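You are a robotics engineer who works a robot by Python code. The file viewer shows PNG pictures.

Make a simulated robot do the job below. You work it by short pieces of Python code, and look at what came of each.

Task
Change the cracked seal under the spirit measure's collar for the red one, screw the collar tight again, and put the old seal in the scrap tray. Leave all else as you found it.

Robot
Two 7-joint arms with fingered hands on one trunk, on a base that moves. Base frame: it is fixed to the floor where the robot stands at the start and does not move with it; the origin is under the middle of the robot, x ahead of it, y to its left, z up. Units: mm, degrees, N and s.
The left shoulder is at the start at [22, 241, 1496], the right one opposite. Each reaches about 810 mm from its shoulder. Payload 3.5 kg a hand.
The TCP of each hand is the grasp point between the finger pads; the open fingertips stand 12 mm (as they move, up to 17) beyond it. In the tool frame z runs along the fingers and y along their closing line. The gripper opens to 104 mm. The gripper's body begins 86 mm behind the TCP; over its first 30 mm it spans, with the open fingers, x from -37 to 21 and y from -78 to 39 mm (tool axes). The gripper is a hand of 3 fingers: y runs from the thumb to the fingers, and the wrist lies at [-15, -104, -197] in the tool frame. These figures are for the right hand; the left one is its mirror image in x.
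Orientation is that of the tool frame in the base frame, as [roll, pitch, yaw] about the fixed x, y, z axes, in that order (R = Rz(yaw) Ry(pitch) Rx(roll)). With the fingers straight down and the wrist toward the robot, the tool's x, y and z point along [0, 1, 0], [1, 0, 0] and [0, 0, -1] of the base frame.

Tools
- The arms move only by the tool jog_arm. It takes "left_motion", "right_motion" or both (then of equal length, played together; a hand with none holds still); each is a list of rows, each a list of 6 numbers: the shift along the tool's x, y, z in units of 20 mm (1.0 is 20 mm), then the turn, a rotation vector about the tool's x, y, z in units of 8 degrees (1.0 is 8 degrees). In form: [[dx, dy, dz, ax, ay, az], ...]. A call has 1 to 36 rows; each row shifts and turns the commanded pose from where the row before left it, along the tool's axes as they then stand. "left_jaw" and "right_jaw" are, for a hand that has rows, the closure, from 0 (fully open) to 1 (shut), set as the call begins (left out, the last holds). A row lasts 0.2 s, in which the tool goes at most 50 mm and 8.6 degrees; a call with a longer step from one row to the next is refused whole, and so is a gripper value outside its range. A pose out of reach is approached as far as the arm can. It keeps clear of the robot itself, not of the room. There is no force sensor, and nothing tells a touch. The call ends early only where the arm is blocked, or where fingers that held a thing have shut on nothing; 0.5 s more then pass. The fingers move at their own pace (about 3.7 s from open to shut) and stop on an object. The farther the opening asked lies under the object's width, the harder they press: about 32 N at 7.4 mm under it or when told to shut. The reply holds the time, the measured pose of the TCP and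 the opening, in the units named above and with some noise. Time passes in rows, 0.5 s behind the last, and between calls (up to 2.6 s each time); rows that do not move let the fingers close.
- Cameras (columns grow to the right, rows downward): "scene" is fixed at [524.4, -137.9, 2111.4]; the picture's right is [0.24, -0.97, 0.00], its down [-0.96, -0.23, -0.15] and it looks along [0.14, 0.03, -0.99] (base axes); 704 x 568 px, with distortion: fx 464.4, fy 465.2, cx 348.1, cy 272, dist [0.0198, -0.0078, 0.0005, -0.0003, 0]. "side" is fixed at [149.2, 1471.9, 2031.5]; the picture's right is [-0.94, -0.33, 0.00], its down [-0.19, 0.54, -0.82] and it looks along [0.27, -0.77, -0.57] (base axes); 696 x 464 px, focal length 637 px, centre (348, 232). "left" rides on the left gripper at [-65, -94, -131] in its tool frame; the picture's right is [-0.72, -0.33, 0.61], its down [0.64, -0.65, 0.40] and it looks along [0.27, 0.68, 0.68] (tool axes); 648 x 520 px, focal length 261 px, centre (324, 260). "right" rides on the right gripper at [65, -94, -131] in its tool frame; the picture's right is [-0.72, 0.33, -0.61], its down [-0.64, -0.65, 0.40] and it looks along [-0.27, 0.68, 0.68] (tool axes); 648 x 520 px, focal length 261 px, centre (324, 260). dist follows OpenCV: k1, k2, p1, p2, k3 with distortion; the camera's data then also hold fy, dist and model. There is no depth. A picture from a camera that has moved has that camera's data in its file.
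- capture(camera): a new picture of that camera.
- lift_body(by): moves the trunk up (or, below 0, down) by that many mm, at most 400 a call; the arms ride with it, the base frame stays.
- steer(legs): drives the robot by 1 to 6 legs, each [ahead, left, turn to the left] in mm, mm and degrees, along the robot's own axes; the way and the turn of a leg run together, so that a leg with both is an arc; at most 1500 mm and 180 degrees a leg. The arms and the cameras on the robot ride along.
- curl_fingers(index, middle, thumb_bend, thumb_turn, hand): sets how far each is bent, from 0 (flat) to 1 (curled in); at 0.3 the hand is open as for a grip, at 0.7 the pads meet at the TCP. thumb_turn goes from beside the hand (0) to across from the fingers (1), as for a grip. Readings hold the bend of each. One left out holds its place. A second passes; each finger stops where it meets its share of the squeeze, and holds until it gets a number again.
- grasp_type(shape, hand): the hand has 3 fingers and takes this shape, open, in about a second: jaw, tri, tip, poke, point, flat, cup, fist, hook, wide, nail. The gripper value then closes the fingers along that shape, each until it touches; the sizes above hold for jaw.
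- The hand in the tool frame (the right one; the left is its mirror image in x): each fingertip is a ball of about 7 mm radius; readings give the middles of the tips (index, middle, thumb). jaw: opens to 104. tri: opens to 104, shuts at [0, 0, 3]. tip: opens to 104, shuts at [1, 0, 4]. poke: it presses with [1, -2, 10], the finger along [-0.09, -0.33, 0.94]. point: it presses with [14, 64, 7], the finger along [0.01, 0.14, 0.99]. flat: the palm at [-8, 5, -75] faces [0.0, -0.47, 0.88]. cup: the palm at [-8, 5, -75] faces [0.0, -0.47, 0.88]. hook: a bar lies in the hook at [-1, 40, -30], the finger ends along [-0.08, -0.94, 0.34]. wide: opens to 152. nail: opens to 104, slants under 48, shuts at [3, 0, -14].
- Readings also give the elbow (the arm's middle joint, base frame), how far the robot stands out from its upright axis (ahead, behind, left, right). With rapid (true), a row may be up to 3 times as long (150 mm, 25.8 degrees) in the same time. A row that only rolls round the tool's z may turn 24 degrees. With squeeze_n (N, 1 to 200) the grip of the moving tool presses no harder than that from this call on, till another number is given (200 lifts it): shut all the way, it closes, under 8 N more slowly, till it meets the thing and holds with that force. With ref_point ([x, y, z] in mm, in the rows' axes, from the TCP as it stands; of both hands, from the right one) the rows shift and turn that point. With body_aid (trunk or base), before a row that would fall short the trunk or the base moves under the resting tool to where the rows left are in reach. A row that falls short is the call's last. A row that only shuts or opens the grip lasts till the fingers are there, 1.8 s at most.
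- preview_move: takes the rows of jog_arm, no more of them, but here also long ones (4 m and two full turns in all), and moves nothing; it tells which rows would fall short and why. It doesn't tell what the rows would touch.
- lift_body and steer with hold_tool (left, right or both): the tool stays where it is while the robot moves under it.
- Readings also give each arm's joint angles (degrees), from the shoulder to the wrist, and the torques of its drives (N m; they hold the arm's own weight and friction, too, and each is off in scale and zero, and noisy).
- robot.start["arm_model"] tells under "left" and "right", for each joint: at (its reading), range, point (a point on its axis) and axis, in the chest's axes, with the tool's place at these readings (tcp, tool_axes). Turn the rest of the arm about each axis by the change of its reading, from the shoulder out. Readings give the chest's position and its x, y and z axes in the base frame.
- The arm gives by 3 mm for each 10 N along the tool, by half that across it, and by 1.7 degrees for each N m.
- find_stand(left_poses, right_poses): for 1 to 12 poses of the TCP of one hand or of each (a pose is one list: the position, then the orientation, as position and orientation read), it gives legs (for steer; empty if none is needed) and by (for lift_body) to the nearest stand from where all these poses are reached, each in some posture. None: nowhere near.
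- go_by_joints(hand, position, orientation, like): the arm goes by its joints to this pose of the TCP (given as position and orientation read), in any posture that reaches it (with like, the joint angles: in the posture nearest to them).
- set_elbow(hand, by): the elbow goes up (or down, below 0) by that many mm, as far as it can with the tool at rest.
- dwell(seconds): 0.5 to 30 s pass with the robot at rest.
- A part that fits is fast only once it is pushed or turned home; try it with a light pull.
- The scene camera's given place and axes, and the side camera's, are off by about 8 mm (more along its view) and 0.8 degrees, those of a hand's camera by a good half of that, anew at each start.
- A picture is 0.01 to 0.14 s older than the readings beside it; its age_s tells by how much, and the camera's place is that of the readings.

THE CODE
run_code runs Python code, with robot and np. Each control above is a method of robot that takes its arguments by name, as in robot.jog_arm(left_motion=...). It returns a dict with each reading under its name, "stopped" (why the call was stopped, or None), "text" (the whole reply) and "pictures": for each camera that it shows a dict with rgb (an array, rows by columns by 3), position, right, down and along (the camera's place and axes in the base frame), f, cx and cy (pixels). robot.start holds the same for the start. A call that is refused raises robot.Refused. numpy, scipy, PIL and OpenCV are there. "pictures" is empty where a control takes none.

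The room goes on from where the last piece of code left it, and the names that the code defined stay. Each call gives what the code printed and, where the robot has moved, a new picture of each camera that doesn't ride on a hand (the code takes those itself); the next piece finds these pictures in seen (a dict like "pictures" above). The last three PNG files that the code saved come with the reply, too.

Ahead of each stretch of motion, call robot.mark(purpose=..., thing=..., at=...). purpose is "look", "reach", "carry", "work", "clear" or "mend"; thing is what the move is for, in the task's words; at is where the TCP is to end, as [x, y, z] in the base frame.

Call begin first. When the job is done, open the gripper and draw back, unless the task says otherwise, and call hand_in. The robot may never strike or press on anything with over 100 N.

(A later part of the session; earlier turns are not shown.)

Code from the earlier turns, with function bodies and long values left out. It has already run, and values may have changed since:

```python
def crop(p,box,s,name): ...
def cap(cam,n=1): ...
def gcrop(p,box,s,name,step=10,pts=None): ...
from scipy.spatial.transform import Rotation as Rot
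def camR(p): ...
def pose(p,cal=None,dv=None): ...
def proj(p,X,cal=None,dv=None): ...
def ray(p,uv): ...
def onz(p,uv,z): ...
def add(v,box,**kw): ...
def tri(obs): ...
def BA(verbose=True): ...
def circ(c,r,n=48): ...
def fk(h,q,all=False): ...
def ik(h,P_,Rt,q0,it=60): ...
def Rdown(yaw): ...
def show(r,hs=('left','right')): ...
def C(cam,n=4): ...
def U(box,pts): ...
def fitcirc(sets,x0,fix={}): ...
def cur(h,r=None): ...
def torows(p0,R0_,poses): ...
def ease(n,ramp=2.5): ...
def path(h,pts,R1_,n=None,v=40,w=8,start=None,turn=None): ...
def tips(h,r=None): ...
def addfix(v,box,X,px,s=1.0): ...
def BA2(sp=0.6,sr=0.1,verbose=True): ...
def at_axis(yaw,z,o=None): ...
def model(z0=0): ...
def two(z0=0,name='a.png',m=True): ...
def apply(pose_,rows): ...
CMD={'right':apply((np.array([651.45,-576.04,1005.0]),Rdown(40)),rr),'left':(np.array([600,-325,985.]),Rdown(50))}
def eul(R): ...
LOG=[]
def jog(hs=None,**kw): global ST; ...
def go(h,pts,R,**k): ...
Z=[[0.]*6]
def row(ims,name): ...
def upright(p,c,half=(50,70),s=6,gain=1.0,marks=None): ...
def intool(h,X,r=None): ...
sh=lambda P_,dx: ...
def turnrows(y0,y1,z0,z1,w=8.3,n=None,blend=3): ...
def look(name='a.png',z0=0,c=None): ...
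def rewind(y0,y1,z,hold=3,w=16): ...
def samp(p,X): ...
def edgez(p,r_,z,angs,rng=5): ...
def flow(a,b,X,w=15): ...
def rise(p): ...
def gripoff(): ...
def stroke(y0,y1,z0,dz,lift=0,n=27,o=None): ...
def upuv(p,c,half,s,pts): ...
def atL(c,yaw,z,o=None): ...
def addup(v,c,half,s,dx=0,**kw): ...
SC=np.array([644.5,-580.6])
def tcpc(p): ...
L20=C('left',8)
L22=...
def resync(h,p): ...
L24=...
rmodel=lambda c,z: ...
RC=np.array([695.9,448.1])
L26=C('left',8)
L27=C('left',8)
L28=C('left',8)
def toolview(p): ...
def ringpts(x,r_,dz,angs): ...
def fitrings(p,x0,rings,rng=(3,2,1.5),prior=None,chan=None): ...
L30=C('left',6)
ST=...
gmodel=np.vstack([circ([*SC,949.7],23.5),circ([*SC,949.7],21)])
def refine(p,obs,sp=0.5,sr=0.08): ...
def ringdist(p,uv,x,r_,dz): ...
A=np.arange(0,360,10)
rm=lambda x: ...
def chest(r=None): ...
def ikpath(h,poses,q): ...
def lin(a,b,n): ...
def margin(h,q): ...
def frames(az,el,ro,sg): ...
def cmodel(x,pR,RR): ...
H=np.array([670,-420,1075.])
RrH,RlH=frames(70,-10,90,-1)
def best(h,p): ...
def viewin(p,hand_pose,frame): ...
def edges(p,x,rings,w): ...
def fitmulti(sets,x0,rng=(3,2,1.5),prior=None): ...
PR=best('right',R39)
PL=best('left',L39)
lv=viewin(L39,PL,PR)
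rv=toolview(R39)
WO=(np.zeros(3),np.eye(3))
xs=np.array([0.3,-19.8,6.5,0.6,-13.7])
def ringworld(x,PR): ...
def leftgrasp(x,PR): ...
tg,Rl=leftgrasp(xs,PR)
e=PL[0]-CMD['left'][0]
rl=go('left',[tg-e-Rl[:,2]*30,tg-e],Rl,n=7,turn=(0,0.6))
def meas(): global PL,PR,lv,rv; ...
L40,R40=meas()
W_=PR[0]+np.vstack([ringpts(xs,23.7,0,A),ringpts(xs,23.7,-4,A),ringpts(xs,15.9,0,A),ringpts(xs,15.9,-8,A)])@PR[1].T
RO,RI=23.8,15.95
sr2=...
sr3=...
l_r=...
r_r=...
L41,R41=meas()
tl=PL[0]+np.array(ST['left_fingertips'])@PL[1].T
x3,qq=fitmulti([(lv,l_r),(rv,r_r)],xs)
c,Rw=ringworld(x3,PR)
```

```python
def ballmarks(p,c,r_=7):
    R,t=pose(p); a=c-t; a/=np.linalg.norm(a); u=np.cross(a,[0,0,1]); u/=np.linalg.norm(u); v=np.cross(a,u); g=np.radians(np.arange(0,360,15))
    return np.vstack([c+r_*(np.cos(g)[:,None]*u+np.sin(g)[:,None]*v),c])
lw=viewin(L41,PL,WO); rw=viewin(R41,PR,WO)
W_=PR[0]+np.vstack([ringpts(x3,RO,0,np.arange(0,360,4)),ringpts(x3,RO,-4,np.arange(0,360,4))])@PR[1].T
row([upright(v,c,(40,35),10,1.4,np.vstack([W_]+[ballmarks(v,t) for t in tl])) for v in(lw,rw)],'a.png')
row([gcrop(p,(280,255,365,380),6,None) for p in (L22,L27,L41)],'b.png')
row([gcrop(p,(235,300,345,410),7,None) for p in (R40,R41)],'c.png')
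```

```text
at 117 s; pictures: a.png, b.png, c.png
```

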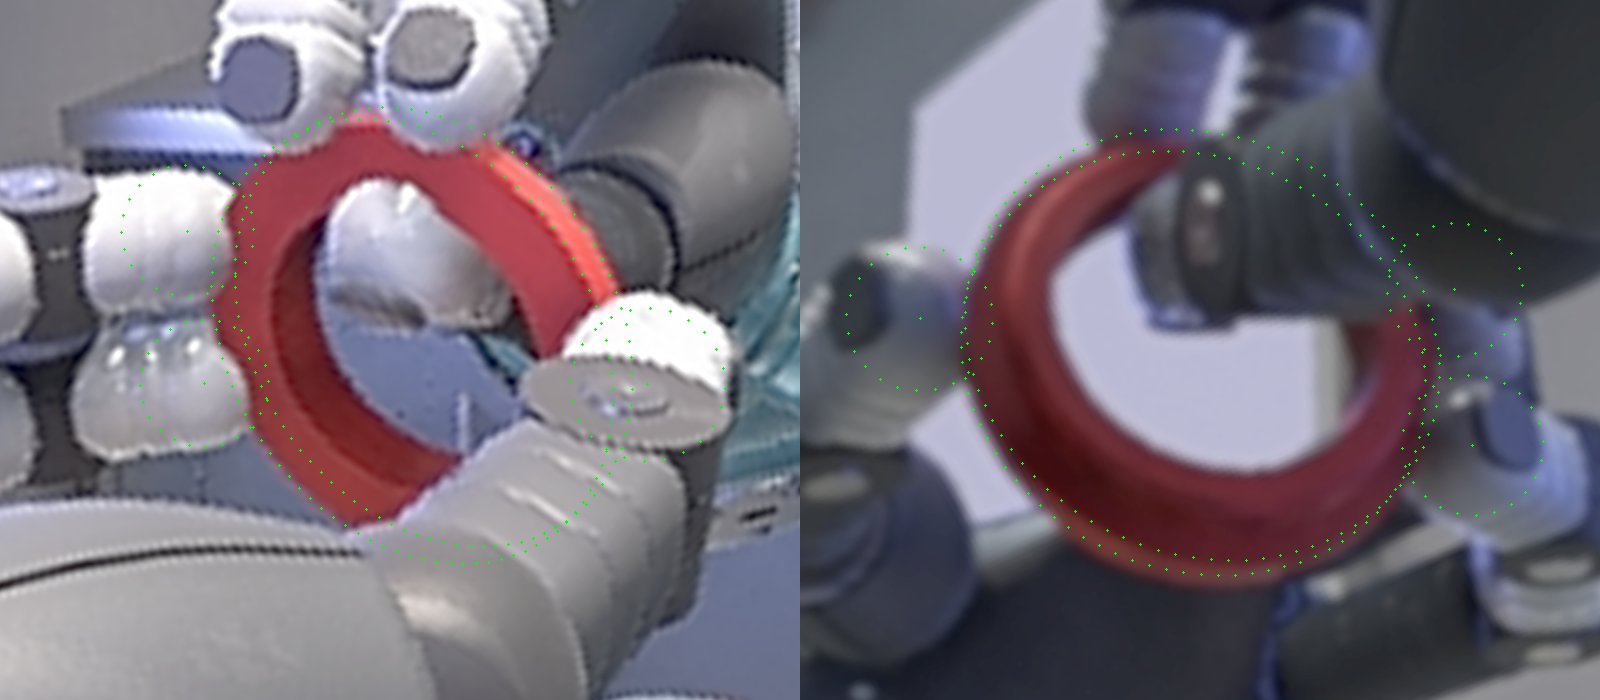

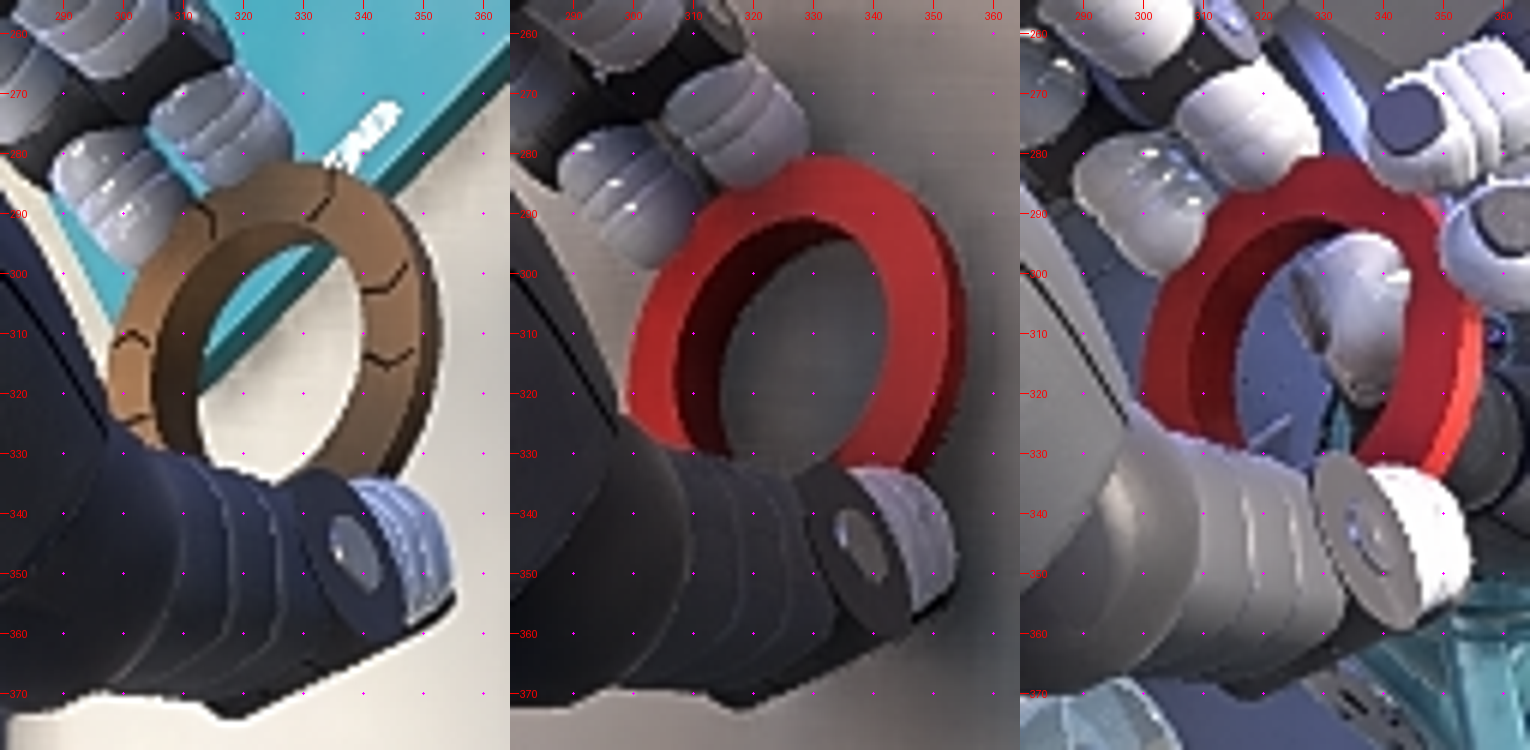

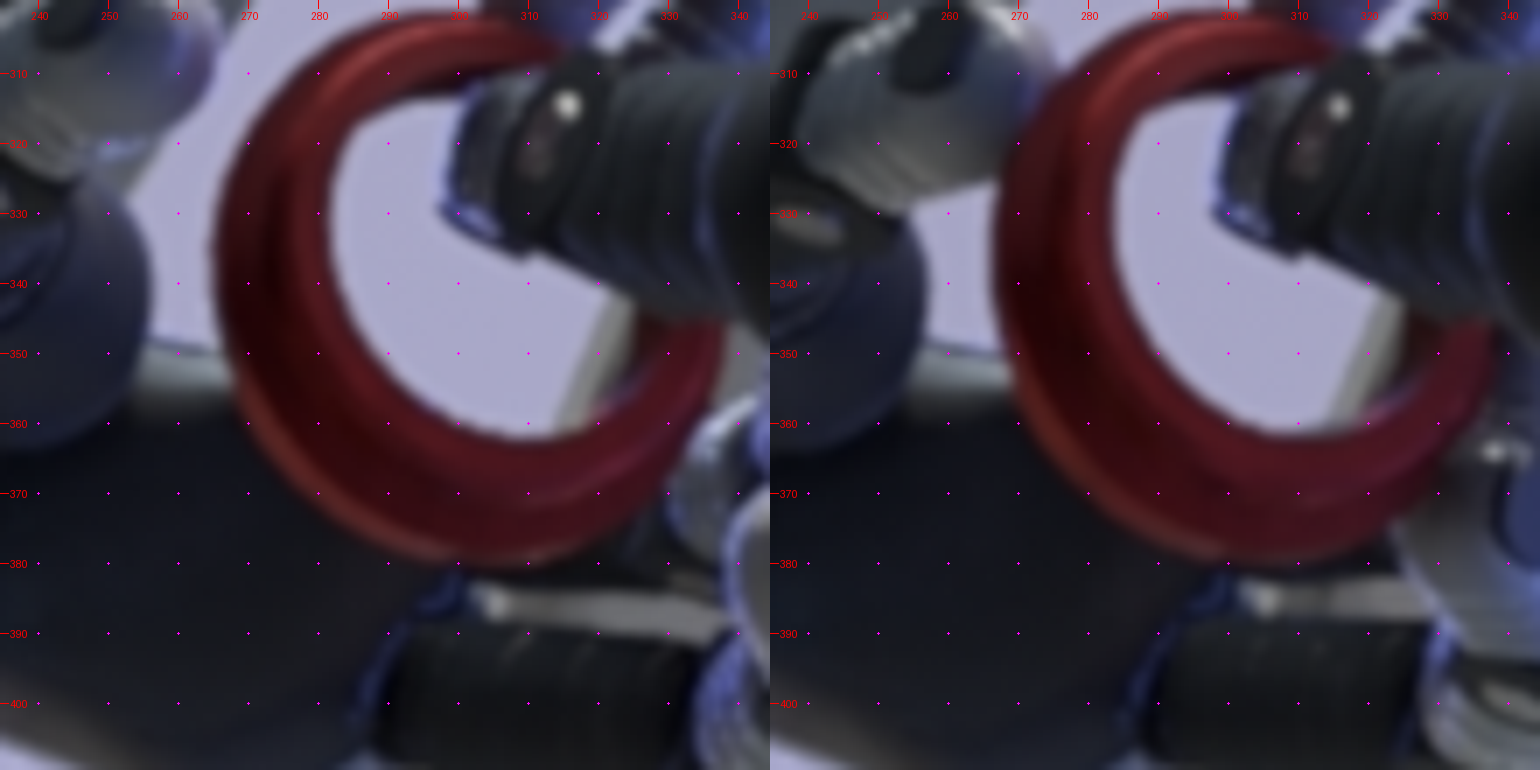

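```python
jog(('left',),left_motion=Z*2+[[0.1/20,0,1.3/20,-0.7/8,0,0]]*2,left_jaw=0.48)
L42,R42=meas()
xl,qq=fitrings(toolview(L42),[1,-2,-1,0,0],sr3,rng=(3,2,1.5,1.2)); print('open',xl,qq)
print(fitmulti([(rv,r_r)],xs))
if -3.2<xl[2]<-0.6:
    jog(('left','right'),left_motion=Z*4,left_jaw=1.0,squeeze_n=6)
    L43,R43=meas()
    print('shut',fitrings(toolview(L43),[1,-2,-1,0,0],sr3,rng=(3,2,1.5,1.2)))
else: L43,R43=L42,R42
tl=PL[0]+np.array(ST['left_fingertips'])@PL[1].T
x3,qq=fitmulti([(lv,l_r),(rv,r_r)],xs); c,Rw=ringworld(x3,PR); print(x3,qq,'in left',PL[1].T@(c-PL[0]),'tips',((tl-c)@Rw))
row([upright(viewin(L43,PL,WO),H,(50,50),8,1.1),upright(viewin(R43,PR,WO),H,(50,50),8,1.4)],'a.png')
row([gcrop(p,(280,255,365,380),6,None) for p in (L22,L41,L43)],'b.png')
```

```text
t 118.8 stopped None base [236.8, -436.2, 0.4] chest [253.4, -435.3, 1365.8]
left [671.9, -419.8, 1077.4] [1.4, 82.6, -111.8] gap 53.1 tips [[-6.4, 33.0, 3.3], [10.7, 34.5, 3.6], [-0.1, -35.1, 3.6]]
   q [24.7, 21.5, -37.6, 72.0, 136.1, -53.1, -12.8] tq [9.3, 0.71, 2.55, 3.91, 1.0, -0.29, -0.05] elb [399.5, -97.6, 1110.3]
   cmd [ 672.6 -420.1 1078.2] [   3.4   82.7 -110. ] err [-0.7  0.3 -0.8] [-0.   0.3  0.1]
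open [-0.5 -2.2 -3.4  3.  -1.4] 0.2
(array([ -0.9, -19.2,   7.6,   0.4, -13.4]), 0.13)
[ -0.6 -19.4   6.8   0.5 -14. ] 0.2 in left [ 0.4 -0.9 -1.7] tips [[-34.    6.8  -3.4]
 [-35.6 -10.3  -3.7]
 [ 34.    0.5  -6.9]]
at 119 s; pictures: scene, side, a.png, b.png
```

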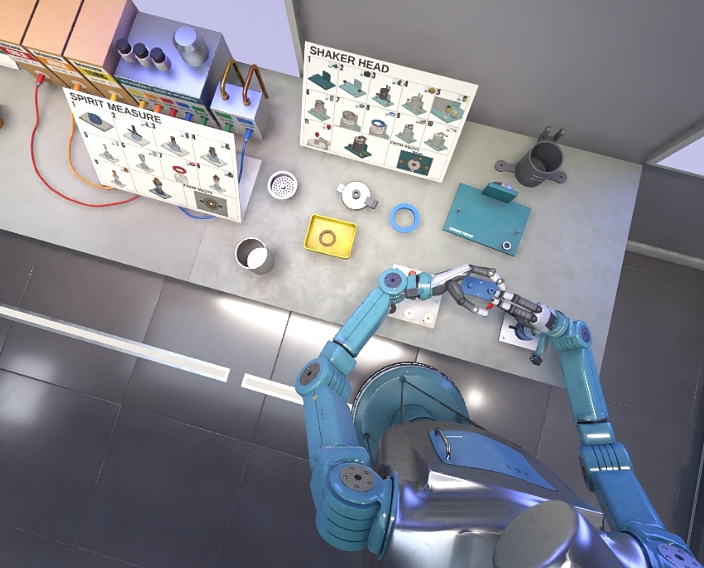

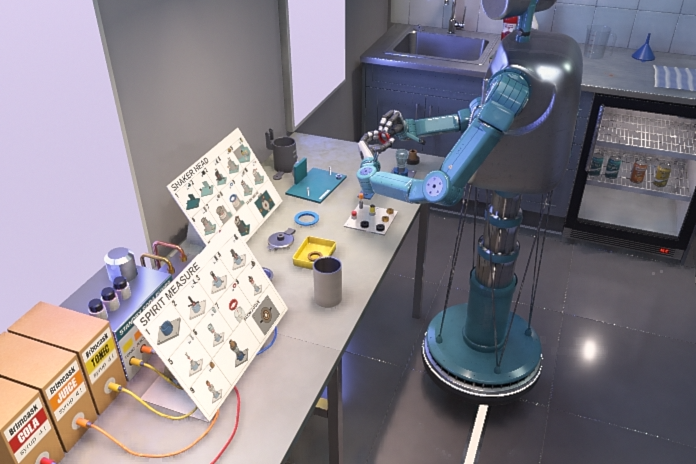

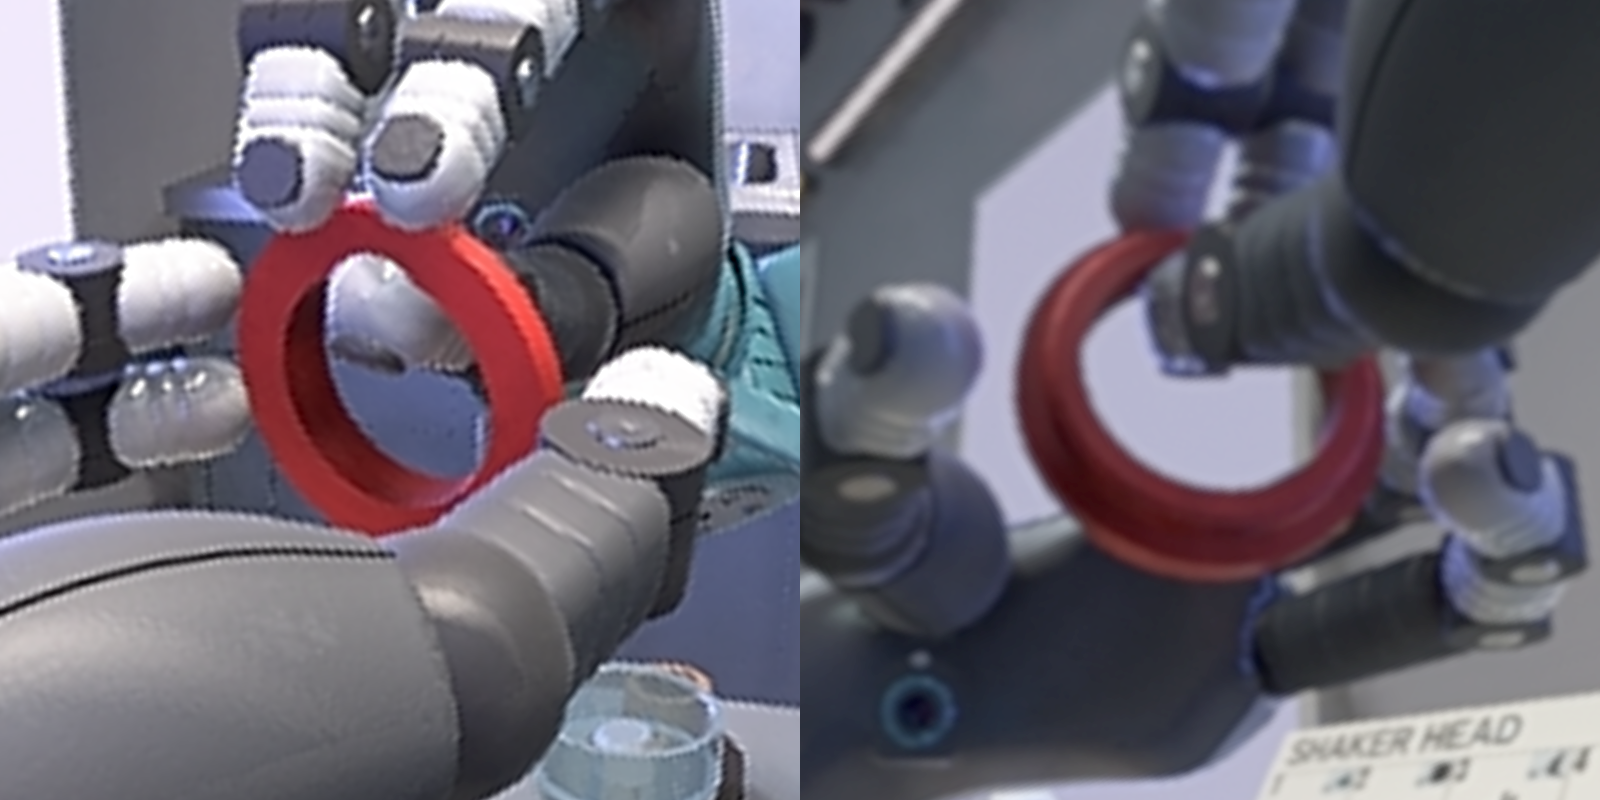

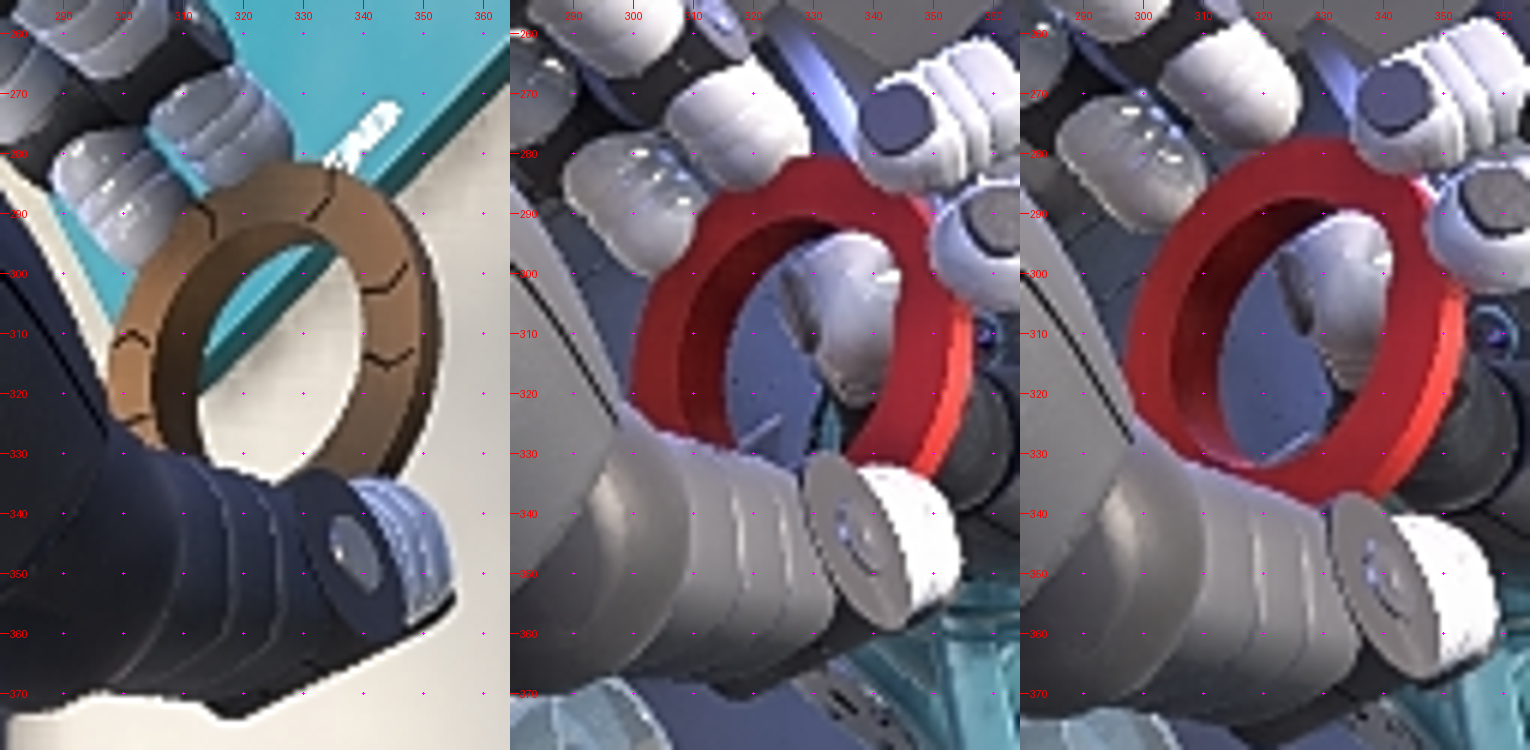

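```python
jog(('left','right'),left_motion=[[-1.2/20,0,-1.0/20,0.6/8,0,0]]+Z*3,left_jaw=1.0,squeeze_n=6)
L43,R43=meas()
print('shut',fitrings(toolview(L43),[1,-2,-1,0,0],sr3,rng=(3,2,1.5,1.2)))
tl=PL[0]+np.array(ST['left_fingertips'])@PL[1].T
x3,qq=fitmulti([(lv,l_r),(rv,r_r)],xs); c,Rw=ringworld(x3,PR); print(x3,qq,'in left',PL[1].T@(c-PL[0]),'tips',((tl-c)@Rw))
row([upright(viewin(L43,PL,WO),H,(50,50),8,1.1),upright(viewin(R43,PR,WO),H,(50,50),8,1.4)],'a.png')
row([gcrop(p,(280,255,365,380),6,None) for p in (L22,L41,L43)],'b.png')
```

```text
t 120.1 stopped None base [236.8, -436.2, 0.4] chest [253.5, -435.2, 1365.8]
left [671.2, -418.5, 1078.6] [4.9, 82.9, -108.9] gap 41.5 tips [[-5.5, 27.5, 4.2], [10.6, 27.2, 4.1], [-0.8, -29.4, 3.4]]
   q [25.2, 21.5, -37.6, 71.6, 136.0, -53.9, -13.0] tq [9.15, 1.5, 2.38, 3.49, 0.78, -0.18, -0.1] elb [406.5, -98.3, 1109.5]
right [670.7, -421.7, 1097.1] [96.7, -1.2, 168.0] gap 1.5 tips [[5.6, 7.7, 4.3], [-11.3, 7.5, 3.9], [0.2, -10.1, 3.0]]
   q [17.9, 9.9, -24.6, 70.6, 143.5, -67.1, -114.1] tq [8.97, -0.92, 1.47, 4.85, 0.65, -0.39, 0.11] elb [384.8, -715.8, 1086.3]
   cmd [ 673.1 -419.1 1079.3] [   4.    82.7 -110. ] err [-1.9  0.6 -0.7] [ 0.1 -0.2  0.2]
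shut (array([ 1.8, -1.7, -2.3,  3.2, -0.6]), 0.21)
[ -0.2 -19.8   5.8  -1.  -15.2] 0.29 in left [2.7 0.4 0.2] tips [[-27.2   8.6  -2.2]
 [-27.   -7.5  -2.5]
 [ 29.6   3.3  -4.9]]
at 120 s; pictures: scene, side, a.png, b.png
```

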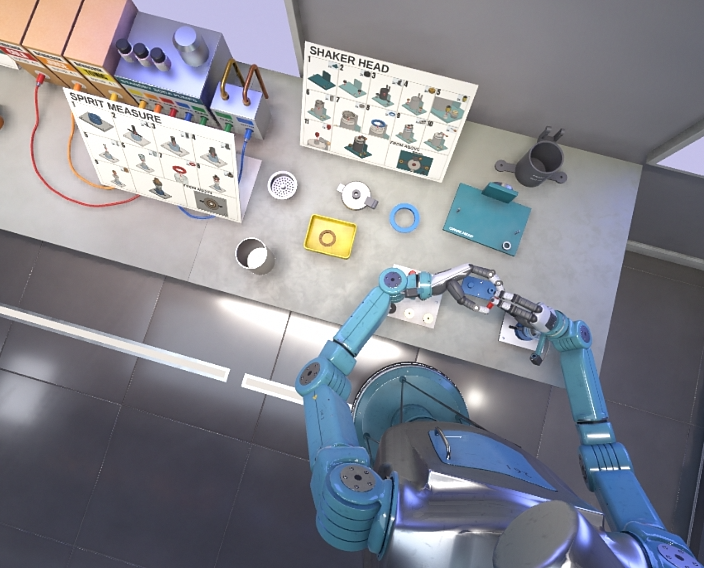

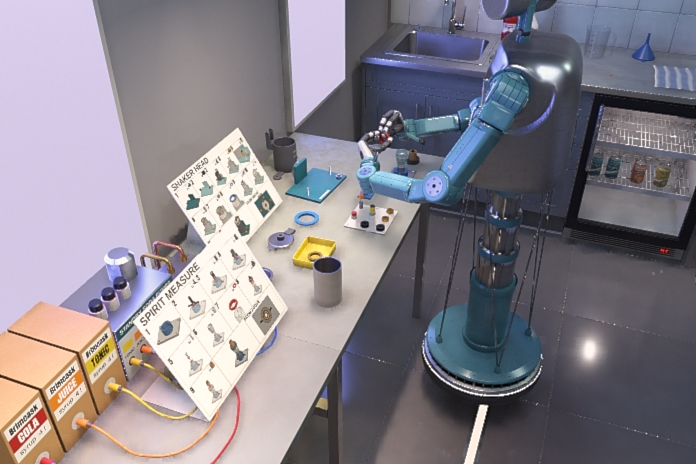

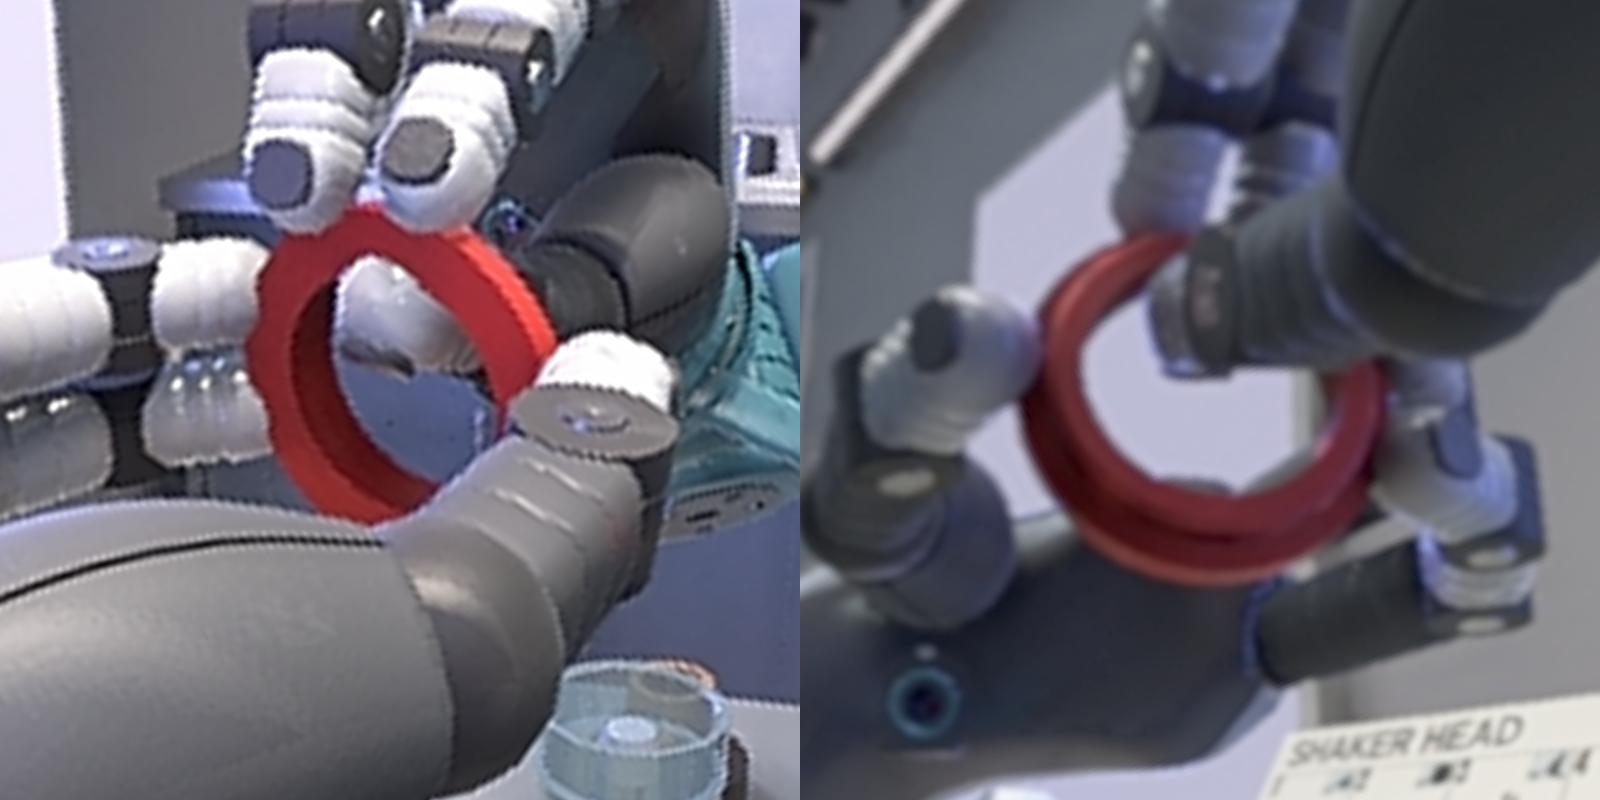

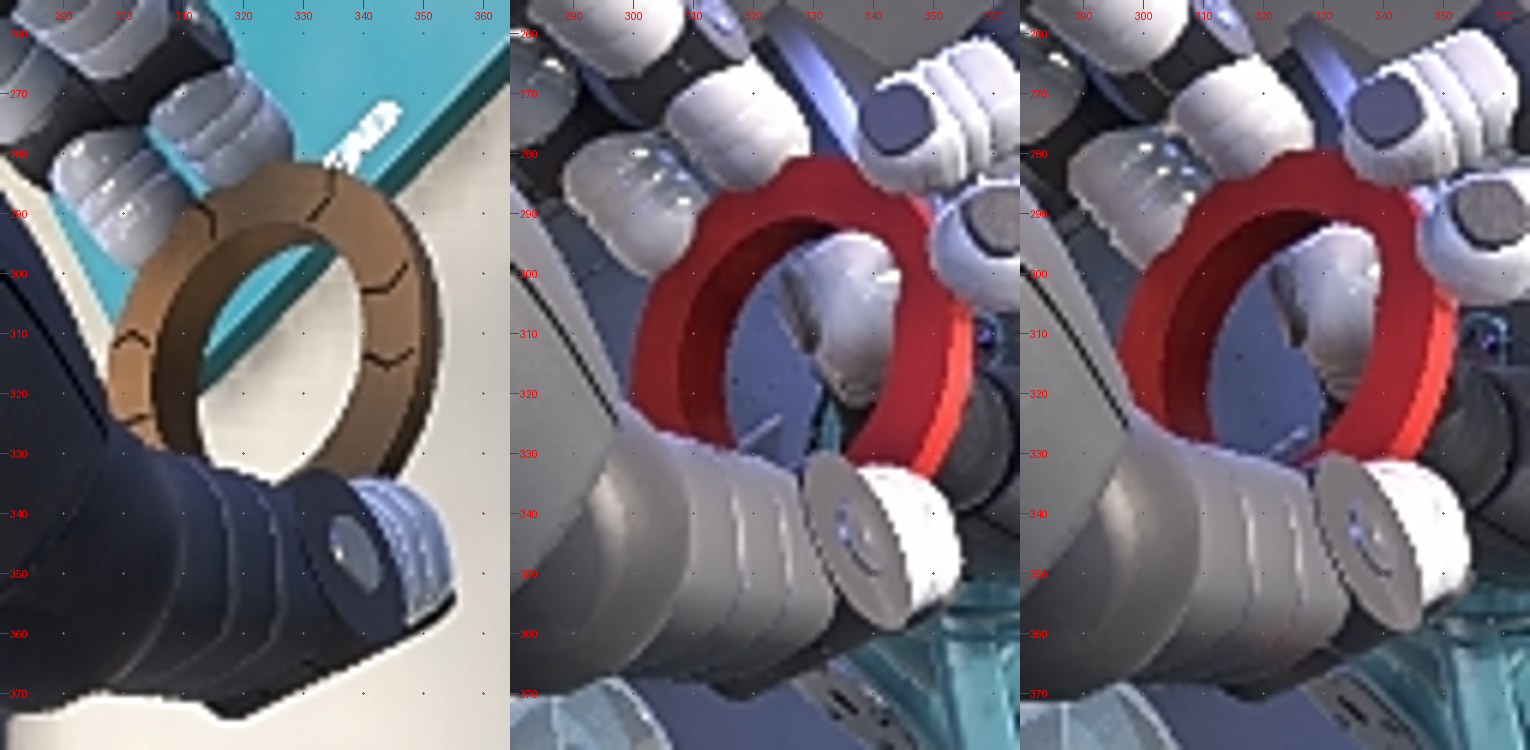

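```python
jog(('left','right'),right_motion=Z,right_jaw=0.84)
L44,R44=meas()
xl,qq=fitrings(toolview(L44),[1.8,-1.7,-2.3,3,0],sr3,rng=(3,2,1.5,1.2)); print(xl,qq)
c,Rw=ringworld(xl+[0.5,1,1.3,0,0],PL); tr_=PR[0]+np.array(ST['right_fingertips'])@PR[1].T; print((tr_-c)@Rw)
row([upright(viewin(L44,PL,WO),H,(50,50),8,1.1),upright(viewin(R44,PR,WO),H,(50,50),8,1.4)],'a.png')
```

```text
t 121.5 stopped None base [236.8, -436.2, 0.4] chest [253.5, -435.2, 1365.8]
left [671.4, -418.3, 1078.4] [4.9, 82.9, -108.9] gap 40.5 tips [[-5.5, 27.5, 4.2], [10.6, 27.2, 4.1], [0.4, -29.0, 3.2]]
   q [25.2, 21.5, -37.6, 71.5, 136.0, -54.0, -13.0] tq [9.47, 0.85, 2.36, 3.74, 0.9, -0.39, -0.07] elb [406.5, -98.3, 1109.5]
right [670.7, -421.7, 1097.1] [96.7, -1.2, 168.0] gap 13.2 tips [[6.2, 15.4, 3.8], [-10.0, 14.4, 4.2], [0.1, -16.5, 3.6]]
   q [17.9, 9.9, -24.6, 70.5, 143.5, -67.1, -114.1] tq [8.63, -0.54, 1.46, 4.56, 0.56, -0.23, 0.07] elb [384.8, -715.8, 1086.3]
   cmd [ 670.6 -420.8 1096.6] [ 96.6  -1.2 168. ] err [ 0.1 -0.9  0.5] [-0.1  0.1  0. ]
[ 1.4 -2.5 -3.3  3.6  0.1] 0.21
[[-34.6  -3.3   6. ]
 [-33.5  12.2   1.3]
 [ -2.6   2.4   4.4]]
at 122 s; pictures: scene, side, a.png
```

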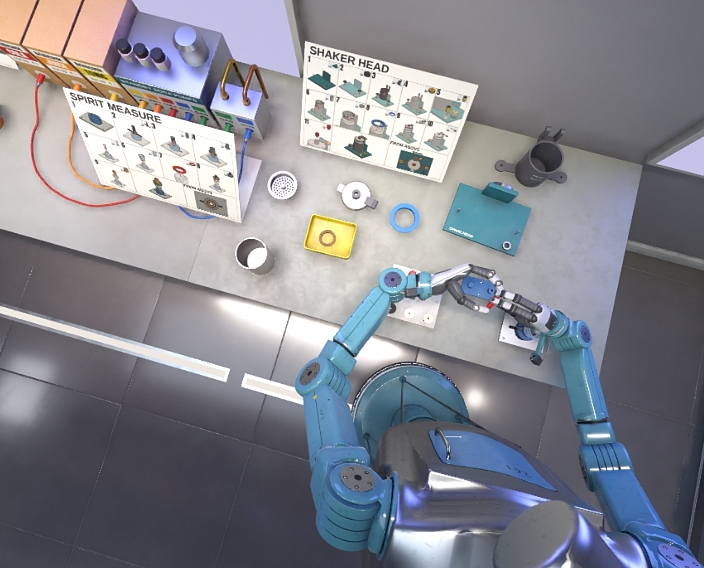

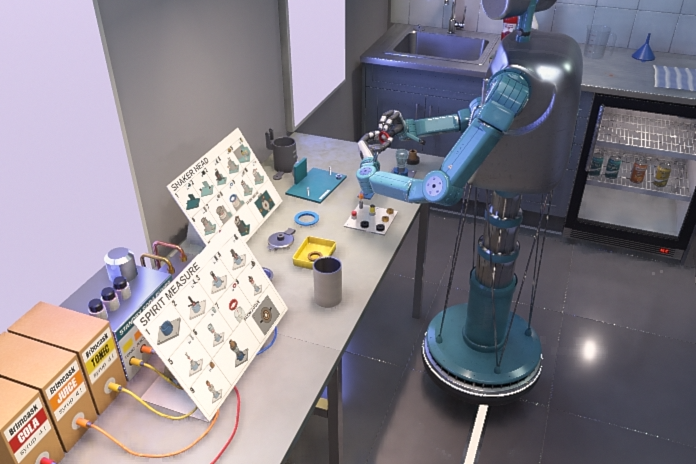

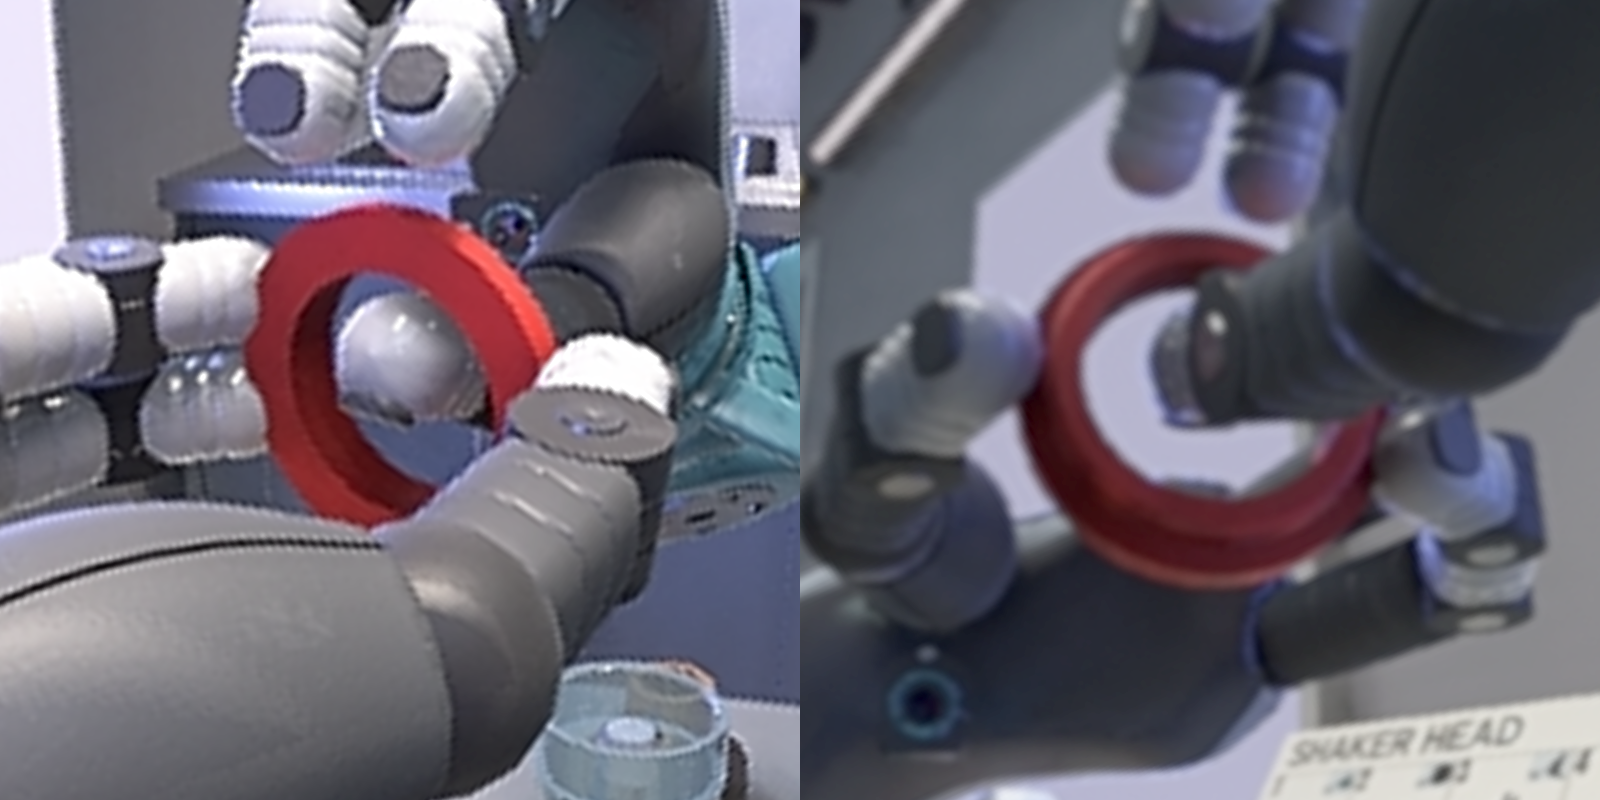

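```python
BIAS=np.array([0.0,1.0,1.3,-1.0,1.7])
def seatpose(xl,zface,yaw=50,c=None):
    x=xl+BIAS; Rin=Rot.from_rotvec(np.radians([x[3],x[4],0])).as_matrix(); R=Rdown(yaw)@Rin.T
    return np.array([*(SC if c is None else c),zface])-R@x[:3],R
p,R=CMD['right']; ax=Rw[:,2]
ra=torows(p,R,[(p+ax*d,R) for d in (5,15,30)])
st=apply(CMD['right'],ra)
n=20
rb,pb=path('right',[st[0]+ax*90,[625,-720,1060],[625,-765,945]],Rdown(118),start=st,n=n-3); rb+=Z*3; pb+=[pb[-1]]*3
tg,Rl=seatpose(xl,953.7+20)
rl,pl_=path('left',[[655,-490,1075],[tg[0],tg[1]+8,1040],tg],Rl,start=CMD['left'],n=n,turn=(0,0.88))
HP=np.array([[0,0,0],[0,45,0],[0,-45,0],[0,55,-55],[0,-50,-60],[-8,0,-100],[-15,-65,-145],[-15,-104,-197],[65,-94,-131]],float)
for (a,Ra),(b,Rb) in zip(pb,pl_):
    P1=a+HP@Ra.T; P2=b+(HP*[-1,1,1])@Rb.T
    print(a,b,round(np.linalg.norm(P1[:,None]-P2[None],axis=2).min()),round(np.linalg.norm(P1-[*SC,940],axis=1).min()))
print(np.linalg.norm(np.array(rl)[:,3:],axis=1).max()*8,np.linalg.norm(np.array(rb)[:,3:],axis=1).max()*8)
print(robot.preview_move(right_motion=ra+rb,left_motion=Z*3+rl)['text'])
```

```text
[ 653.2 -454.6 1101.2] [ 672.1 -422.9 1079.1] 43 121
[ 645.5 -471.6 1102.7] [ 669.9 -431.5 1078.4] 53 135
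[ 636.5 -495.9 1103.6] [ 667.  -443.4 1077.4] 66 139
[ 629.4 -520.9 1102.8] [ 664.2 -455.3 1076. ] 79 132
[ 624.3 -546.2 1100.6] [ 661.6 -467.3 1074.4] 91 127
[ 621.2 -571.7 1096.9] [ 659.  -479.2 1072.4] 98 127
[ 619.9 -597.2 1092. ] [ 656.6 -491.  1070. ] 99 132
[ 620.3 -622.4 1085.9] [ 654.4 -502.8 1067.2] 100 140
[ 621.4 -647.  1077.7] [ 652.4 -514.5 1063.9] 102 151
[ 622.5 -670.2 1066.2] [ 650.7 -526.1 1060. ] 105 156
[ 623.3 -691.6 1051.5] [ 649.3 -537.4 1055.2] 109 157
[ 624.  -710.7 1034. ] [ 648.1 -547.7 1048.7] 115 153
[ 624.4 -727.5 1014.2] [ 647.1 -556.7 1040.3] 123 150
[ 624.8 -741.9  992.6] [ 646.3 -564.2 1030.5] 132 151
[ 624.9 -754.2  969.7] [ 645.7 -570.1 1019.8] 134 156
[ 625.  -761.9  952.7] [ 645.3 -574.8 1008.4] 134 161
[ 625. -765.  945.] [ 645.  -578.3  996.6] 132 165
[ 625. -765.  945.] [ 644.9 -580.9  984.5] 130 165
[ 625. -765.  945.] [ 644.8 -582.2  975.7] 130 165
[ 625. -765.  945.] [ 644.8 -582.7  971.8] 128 165
6.039509890771188 6.260992648115927
every row is in reach
left fingertips at the last pose, as now bent (base frame): [[662.0, -604.0, 970.0], [672.0, -591.0, 969.0], [622.0, -563.0, 968.0]]
right fingertips at the last pose, as now bent (base frame): [[636.0, -753.0, 941.0], [644.0, -769.0, 941.0], [612.0, -773.0, 941.0]]
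at 122 s; pictures: scene, side
```

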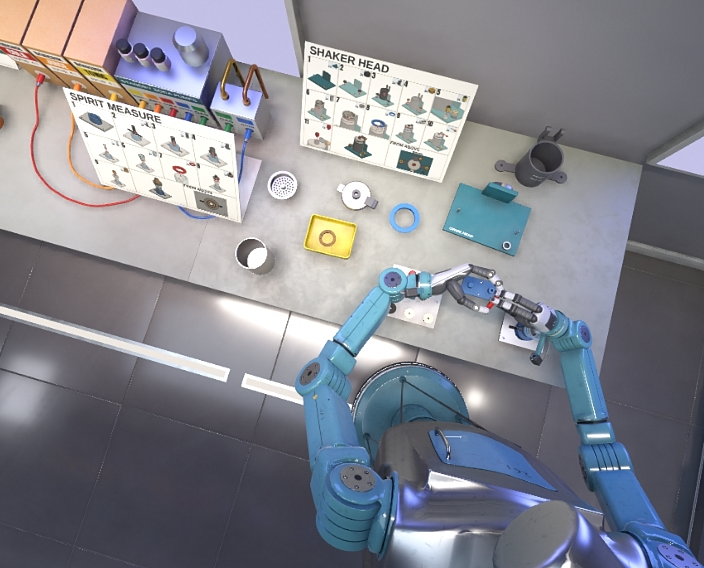

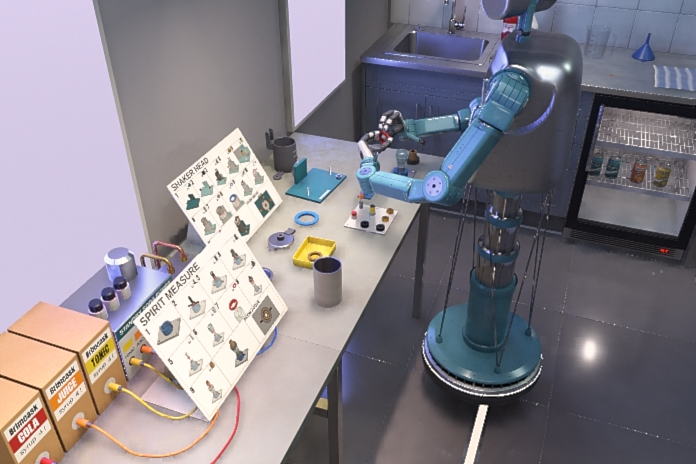

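```python
robot.mark(purpose='mend',thing="red seal",at=st[0].tolist())
jog(right_motion=ra)
robot.mark(purpose='carry',thing="red seal",at=tg.tolist())
jog(right_motion=rb,left_motion=rl,right_jaw=0.3)
L45,R45=meas()
xl,qq=fitrings(toolview(L45),xl,sr2,rng=(3,2,1.5,1.2)); print(xl,qq)
c,Rw=ringworld(xl+BIAS,PL); print(c,Rw[:,2]*57.3)
def sealpts(xl,PL): 
    x=xl+BIAS; return PL[0]+np.vstack([ringpts(x,24,0,A),ringpts(x,24,4,A),ringpts(x,20.8,8,A)])@PL[1].T
row([upright(viewin(L45,PL,WO),[*SC,955],(50,50),8,1.1,gmodel),upright(viewin(R45,PR,WO),[*SC,955],(50,50),8,1.3,np.vstack([gmodel,sealpts(xl,PL)]))],'a.png')
```

```text
t 122.5 stopped None base [236.8, -436.2, 0.4] chest [253.3, -435.4, 1365.8]
right [656.6, -448.2, 1100.7] [96.7, -1.2, 167.7] gap 13.2 tips [[6.2, 15.4, 3.8], [-10.0, 14.4, 4.2], [0.1, -16.5, 3.6]]
   q [14.5, 13.4, -22.6, 75.8, 144.1, -67.4, -112.1] tq [8.14, 0.04, 1.77, 4.2, 0.66, -0.28, 0.06] elb [365.5, -736.2, 1081.0]
   cmd [ 656.9 -447.3 1100.2] [ 96.6  -1.2 168. ] err [-0.3 -0.9  0.5] [-0.1  0.1 -0.3]
t 127.0 stopped None base [236.8, -436.2, 0.4] chest [253.4, -435.1, 1366.2]
left [644.8, -580.3, 971.9] [177.2, 1.9, 49.9] gap 41.0 tips [[-5.6, 26.1, 3.5], [12.2, 26.9, 3.8], [0.4, -29.0, 3.2]]
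   q [57.1, 0.4, -89.0, 84.2, 25.6, -59.0, 53.4] tq [10.36, -2.47, 4.01, 2.15, -0.45, 0.68, -0.02] elb [518.7, -219.4, 1193.9]
right [624.2, -765.5, 947.1] [179.9, 0.3, 117.9] gap 71.0 tips [[5.9, 43.1, 4.1], [-10.5, 43.2, 3.4], [-0.6, -45.0, 3.4]]
   q [17.8, 73.4, -50.1, 111.0, 49.1, -30.3, 17.6] tq [5.96, 9.22, 4.87, 1.87, -0.08, 0.65, 0.05] elb [323.3, -957.3, 1266.1]
   cmd [ 644.8 -582.7  971.8] [177.4   1.8  50. ] err [-0.   2.4  0.1] [-0.2 -0.  -0.1]
   cmd [ 625. -765.  945.] [180.   0. 118.] err [-0.8 -0.5  2.1] [-0.2 -0.2 -0.1]
[ 3.  -0.1 -0.2  2.1  0. ] 0.23
[ 647.7 -578.9  970.6] [  1.1  -1.1 -57.3]
at 127 s; pictures: scene, side, a.png
```

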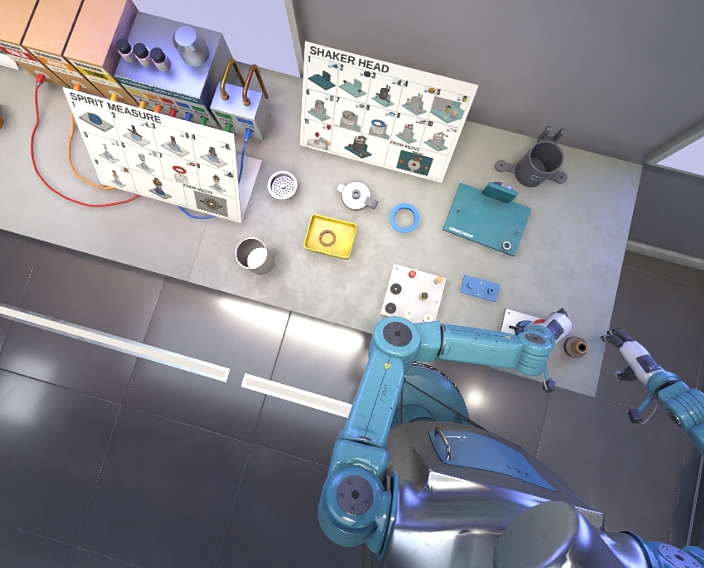

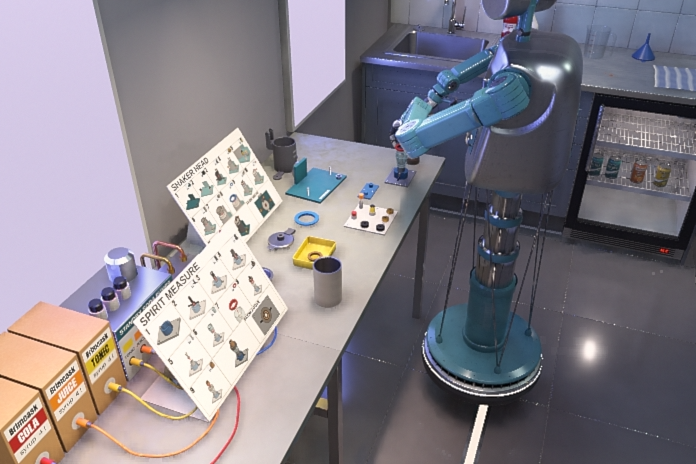

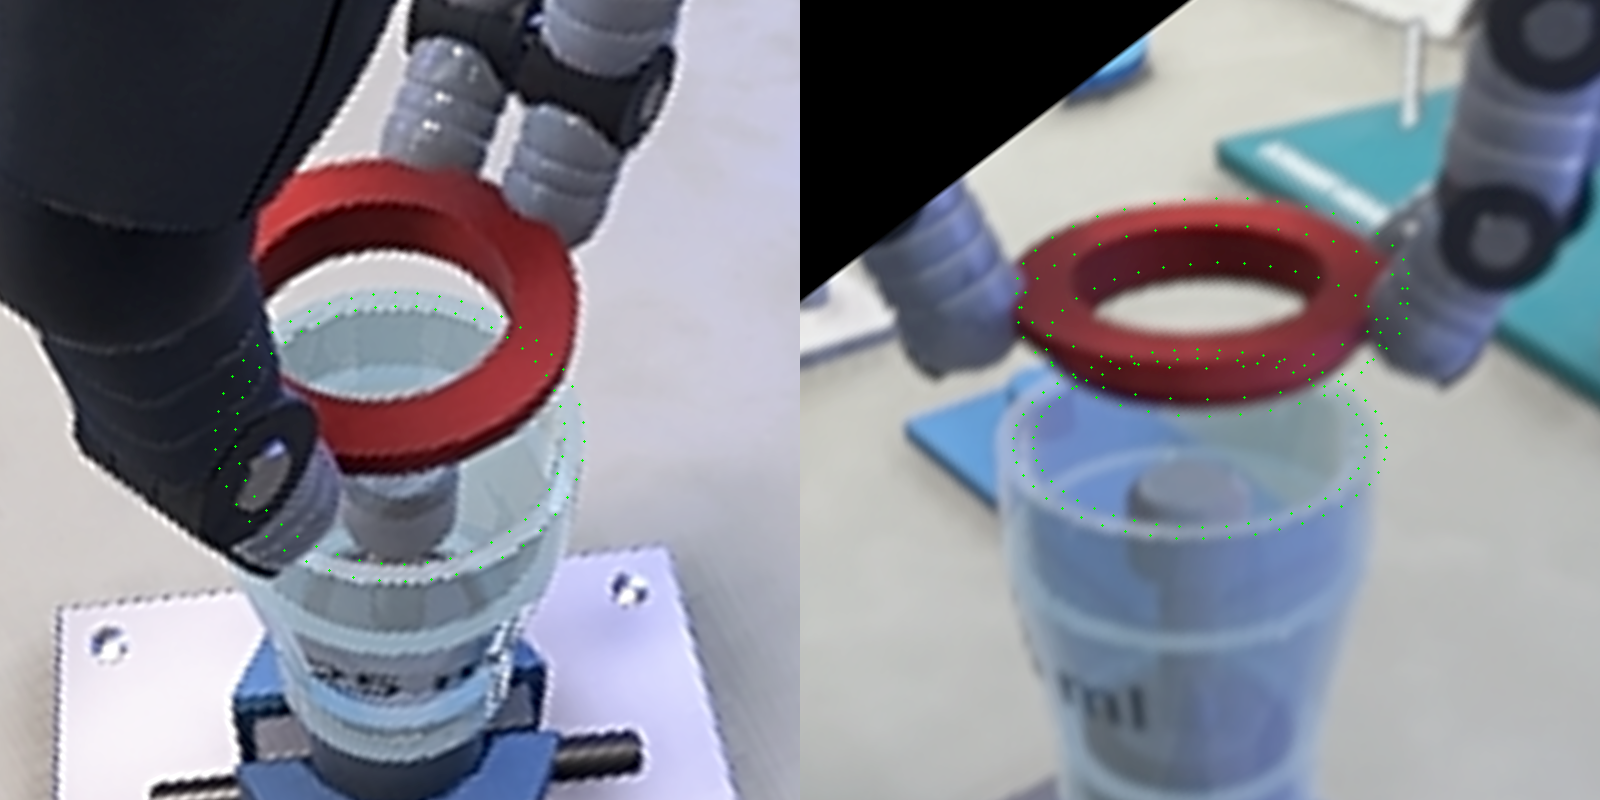

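```python
def shiftabout(h,c,d,rotv):
    p,R=CMD[h]; Q=Rot.from_rotvec(np.radians(rotv)).as_matrix(); return c+Q@(p-c)+np.array(d),Q@R
nz=Rw[:,2]; rotv=np.degrees(np.cross(nz,[0,0,-1]))*0.8
p2,R2_=shiftabout('left',CMD['left'][0],[-2.9,-1.7,-10.0],rotv)
robot.mark(purpose='carry',thing="red seal",at=(p2-[0,0,7]).tolist())
jog(left_motion=go('left',[p2+[0,0,5],p2],R2_,n=3))
L46,R46=meas()
xl,qq=fitrings(toolview(L46),xl,sr2,rng=(3,2,1.5,1.2)); print(xl,qq)
c,Rw=ringworld(xl+BIAS,PL); print(c,Rw[:,2]*57.3)
axis=np.array([[*SC,z] for z in np.arange(900,985,2.5)])
def pair(Lp,Rq,name='a.png',zc=952,m=None):
    row([upright(viewin(Lp,PL,WO),[*SC,zc],(40,40),10,1.1,m),upright(viewin(Rq,PR,WO),[*SC,zc],(40,40),10,1.3,m)],name)
pair(L46,R46,m=axis)
```

```text
t 127.9 stopped None base [236.8, -436.2, 0.4] chest [253.4, -435.2, 1366.2]
left [642.0, -582.6, 961.6] [178.5, 1.8, 50.0] gap 40.6 tips [[-5.6, 26.1, 3.5], [10.5, 26.5, 4.0], [0.4, -29.0, 3.2]]
   q [56.4, -0.7, -89.4, 82.2, 25.9, -58.8, 52.9] tq [10.38, -3.33, 3.83, 2.31, -0.4, 0.65, -0.03] elb [515.0, -224.9, 1189.8]
   cmd [ 641.9 -584.4  961.8] [178.6   1.6  50. ] err [ 0.1  1.8 -0.2] [-0.2  0.   0. ]
[ 2.9 -0.6 -0.9  2.8 -2. ] 0.22
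[ 644.1 -581.2  960.1] [ -1.6  -1.4 -57.3]
at 128 s; pictures: scene, side, a.png
```

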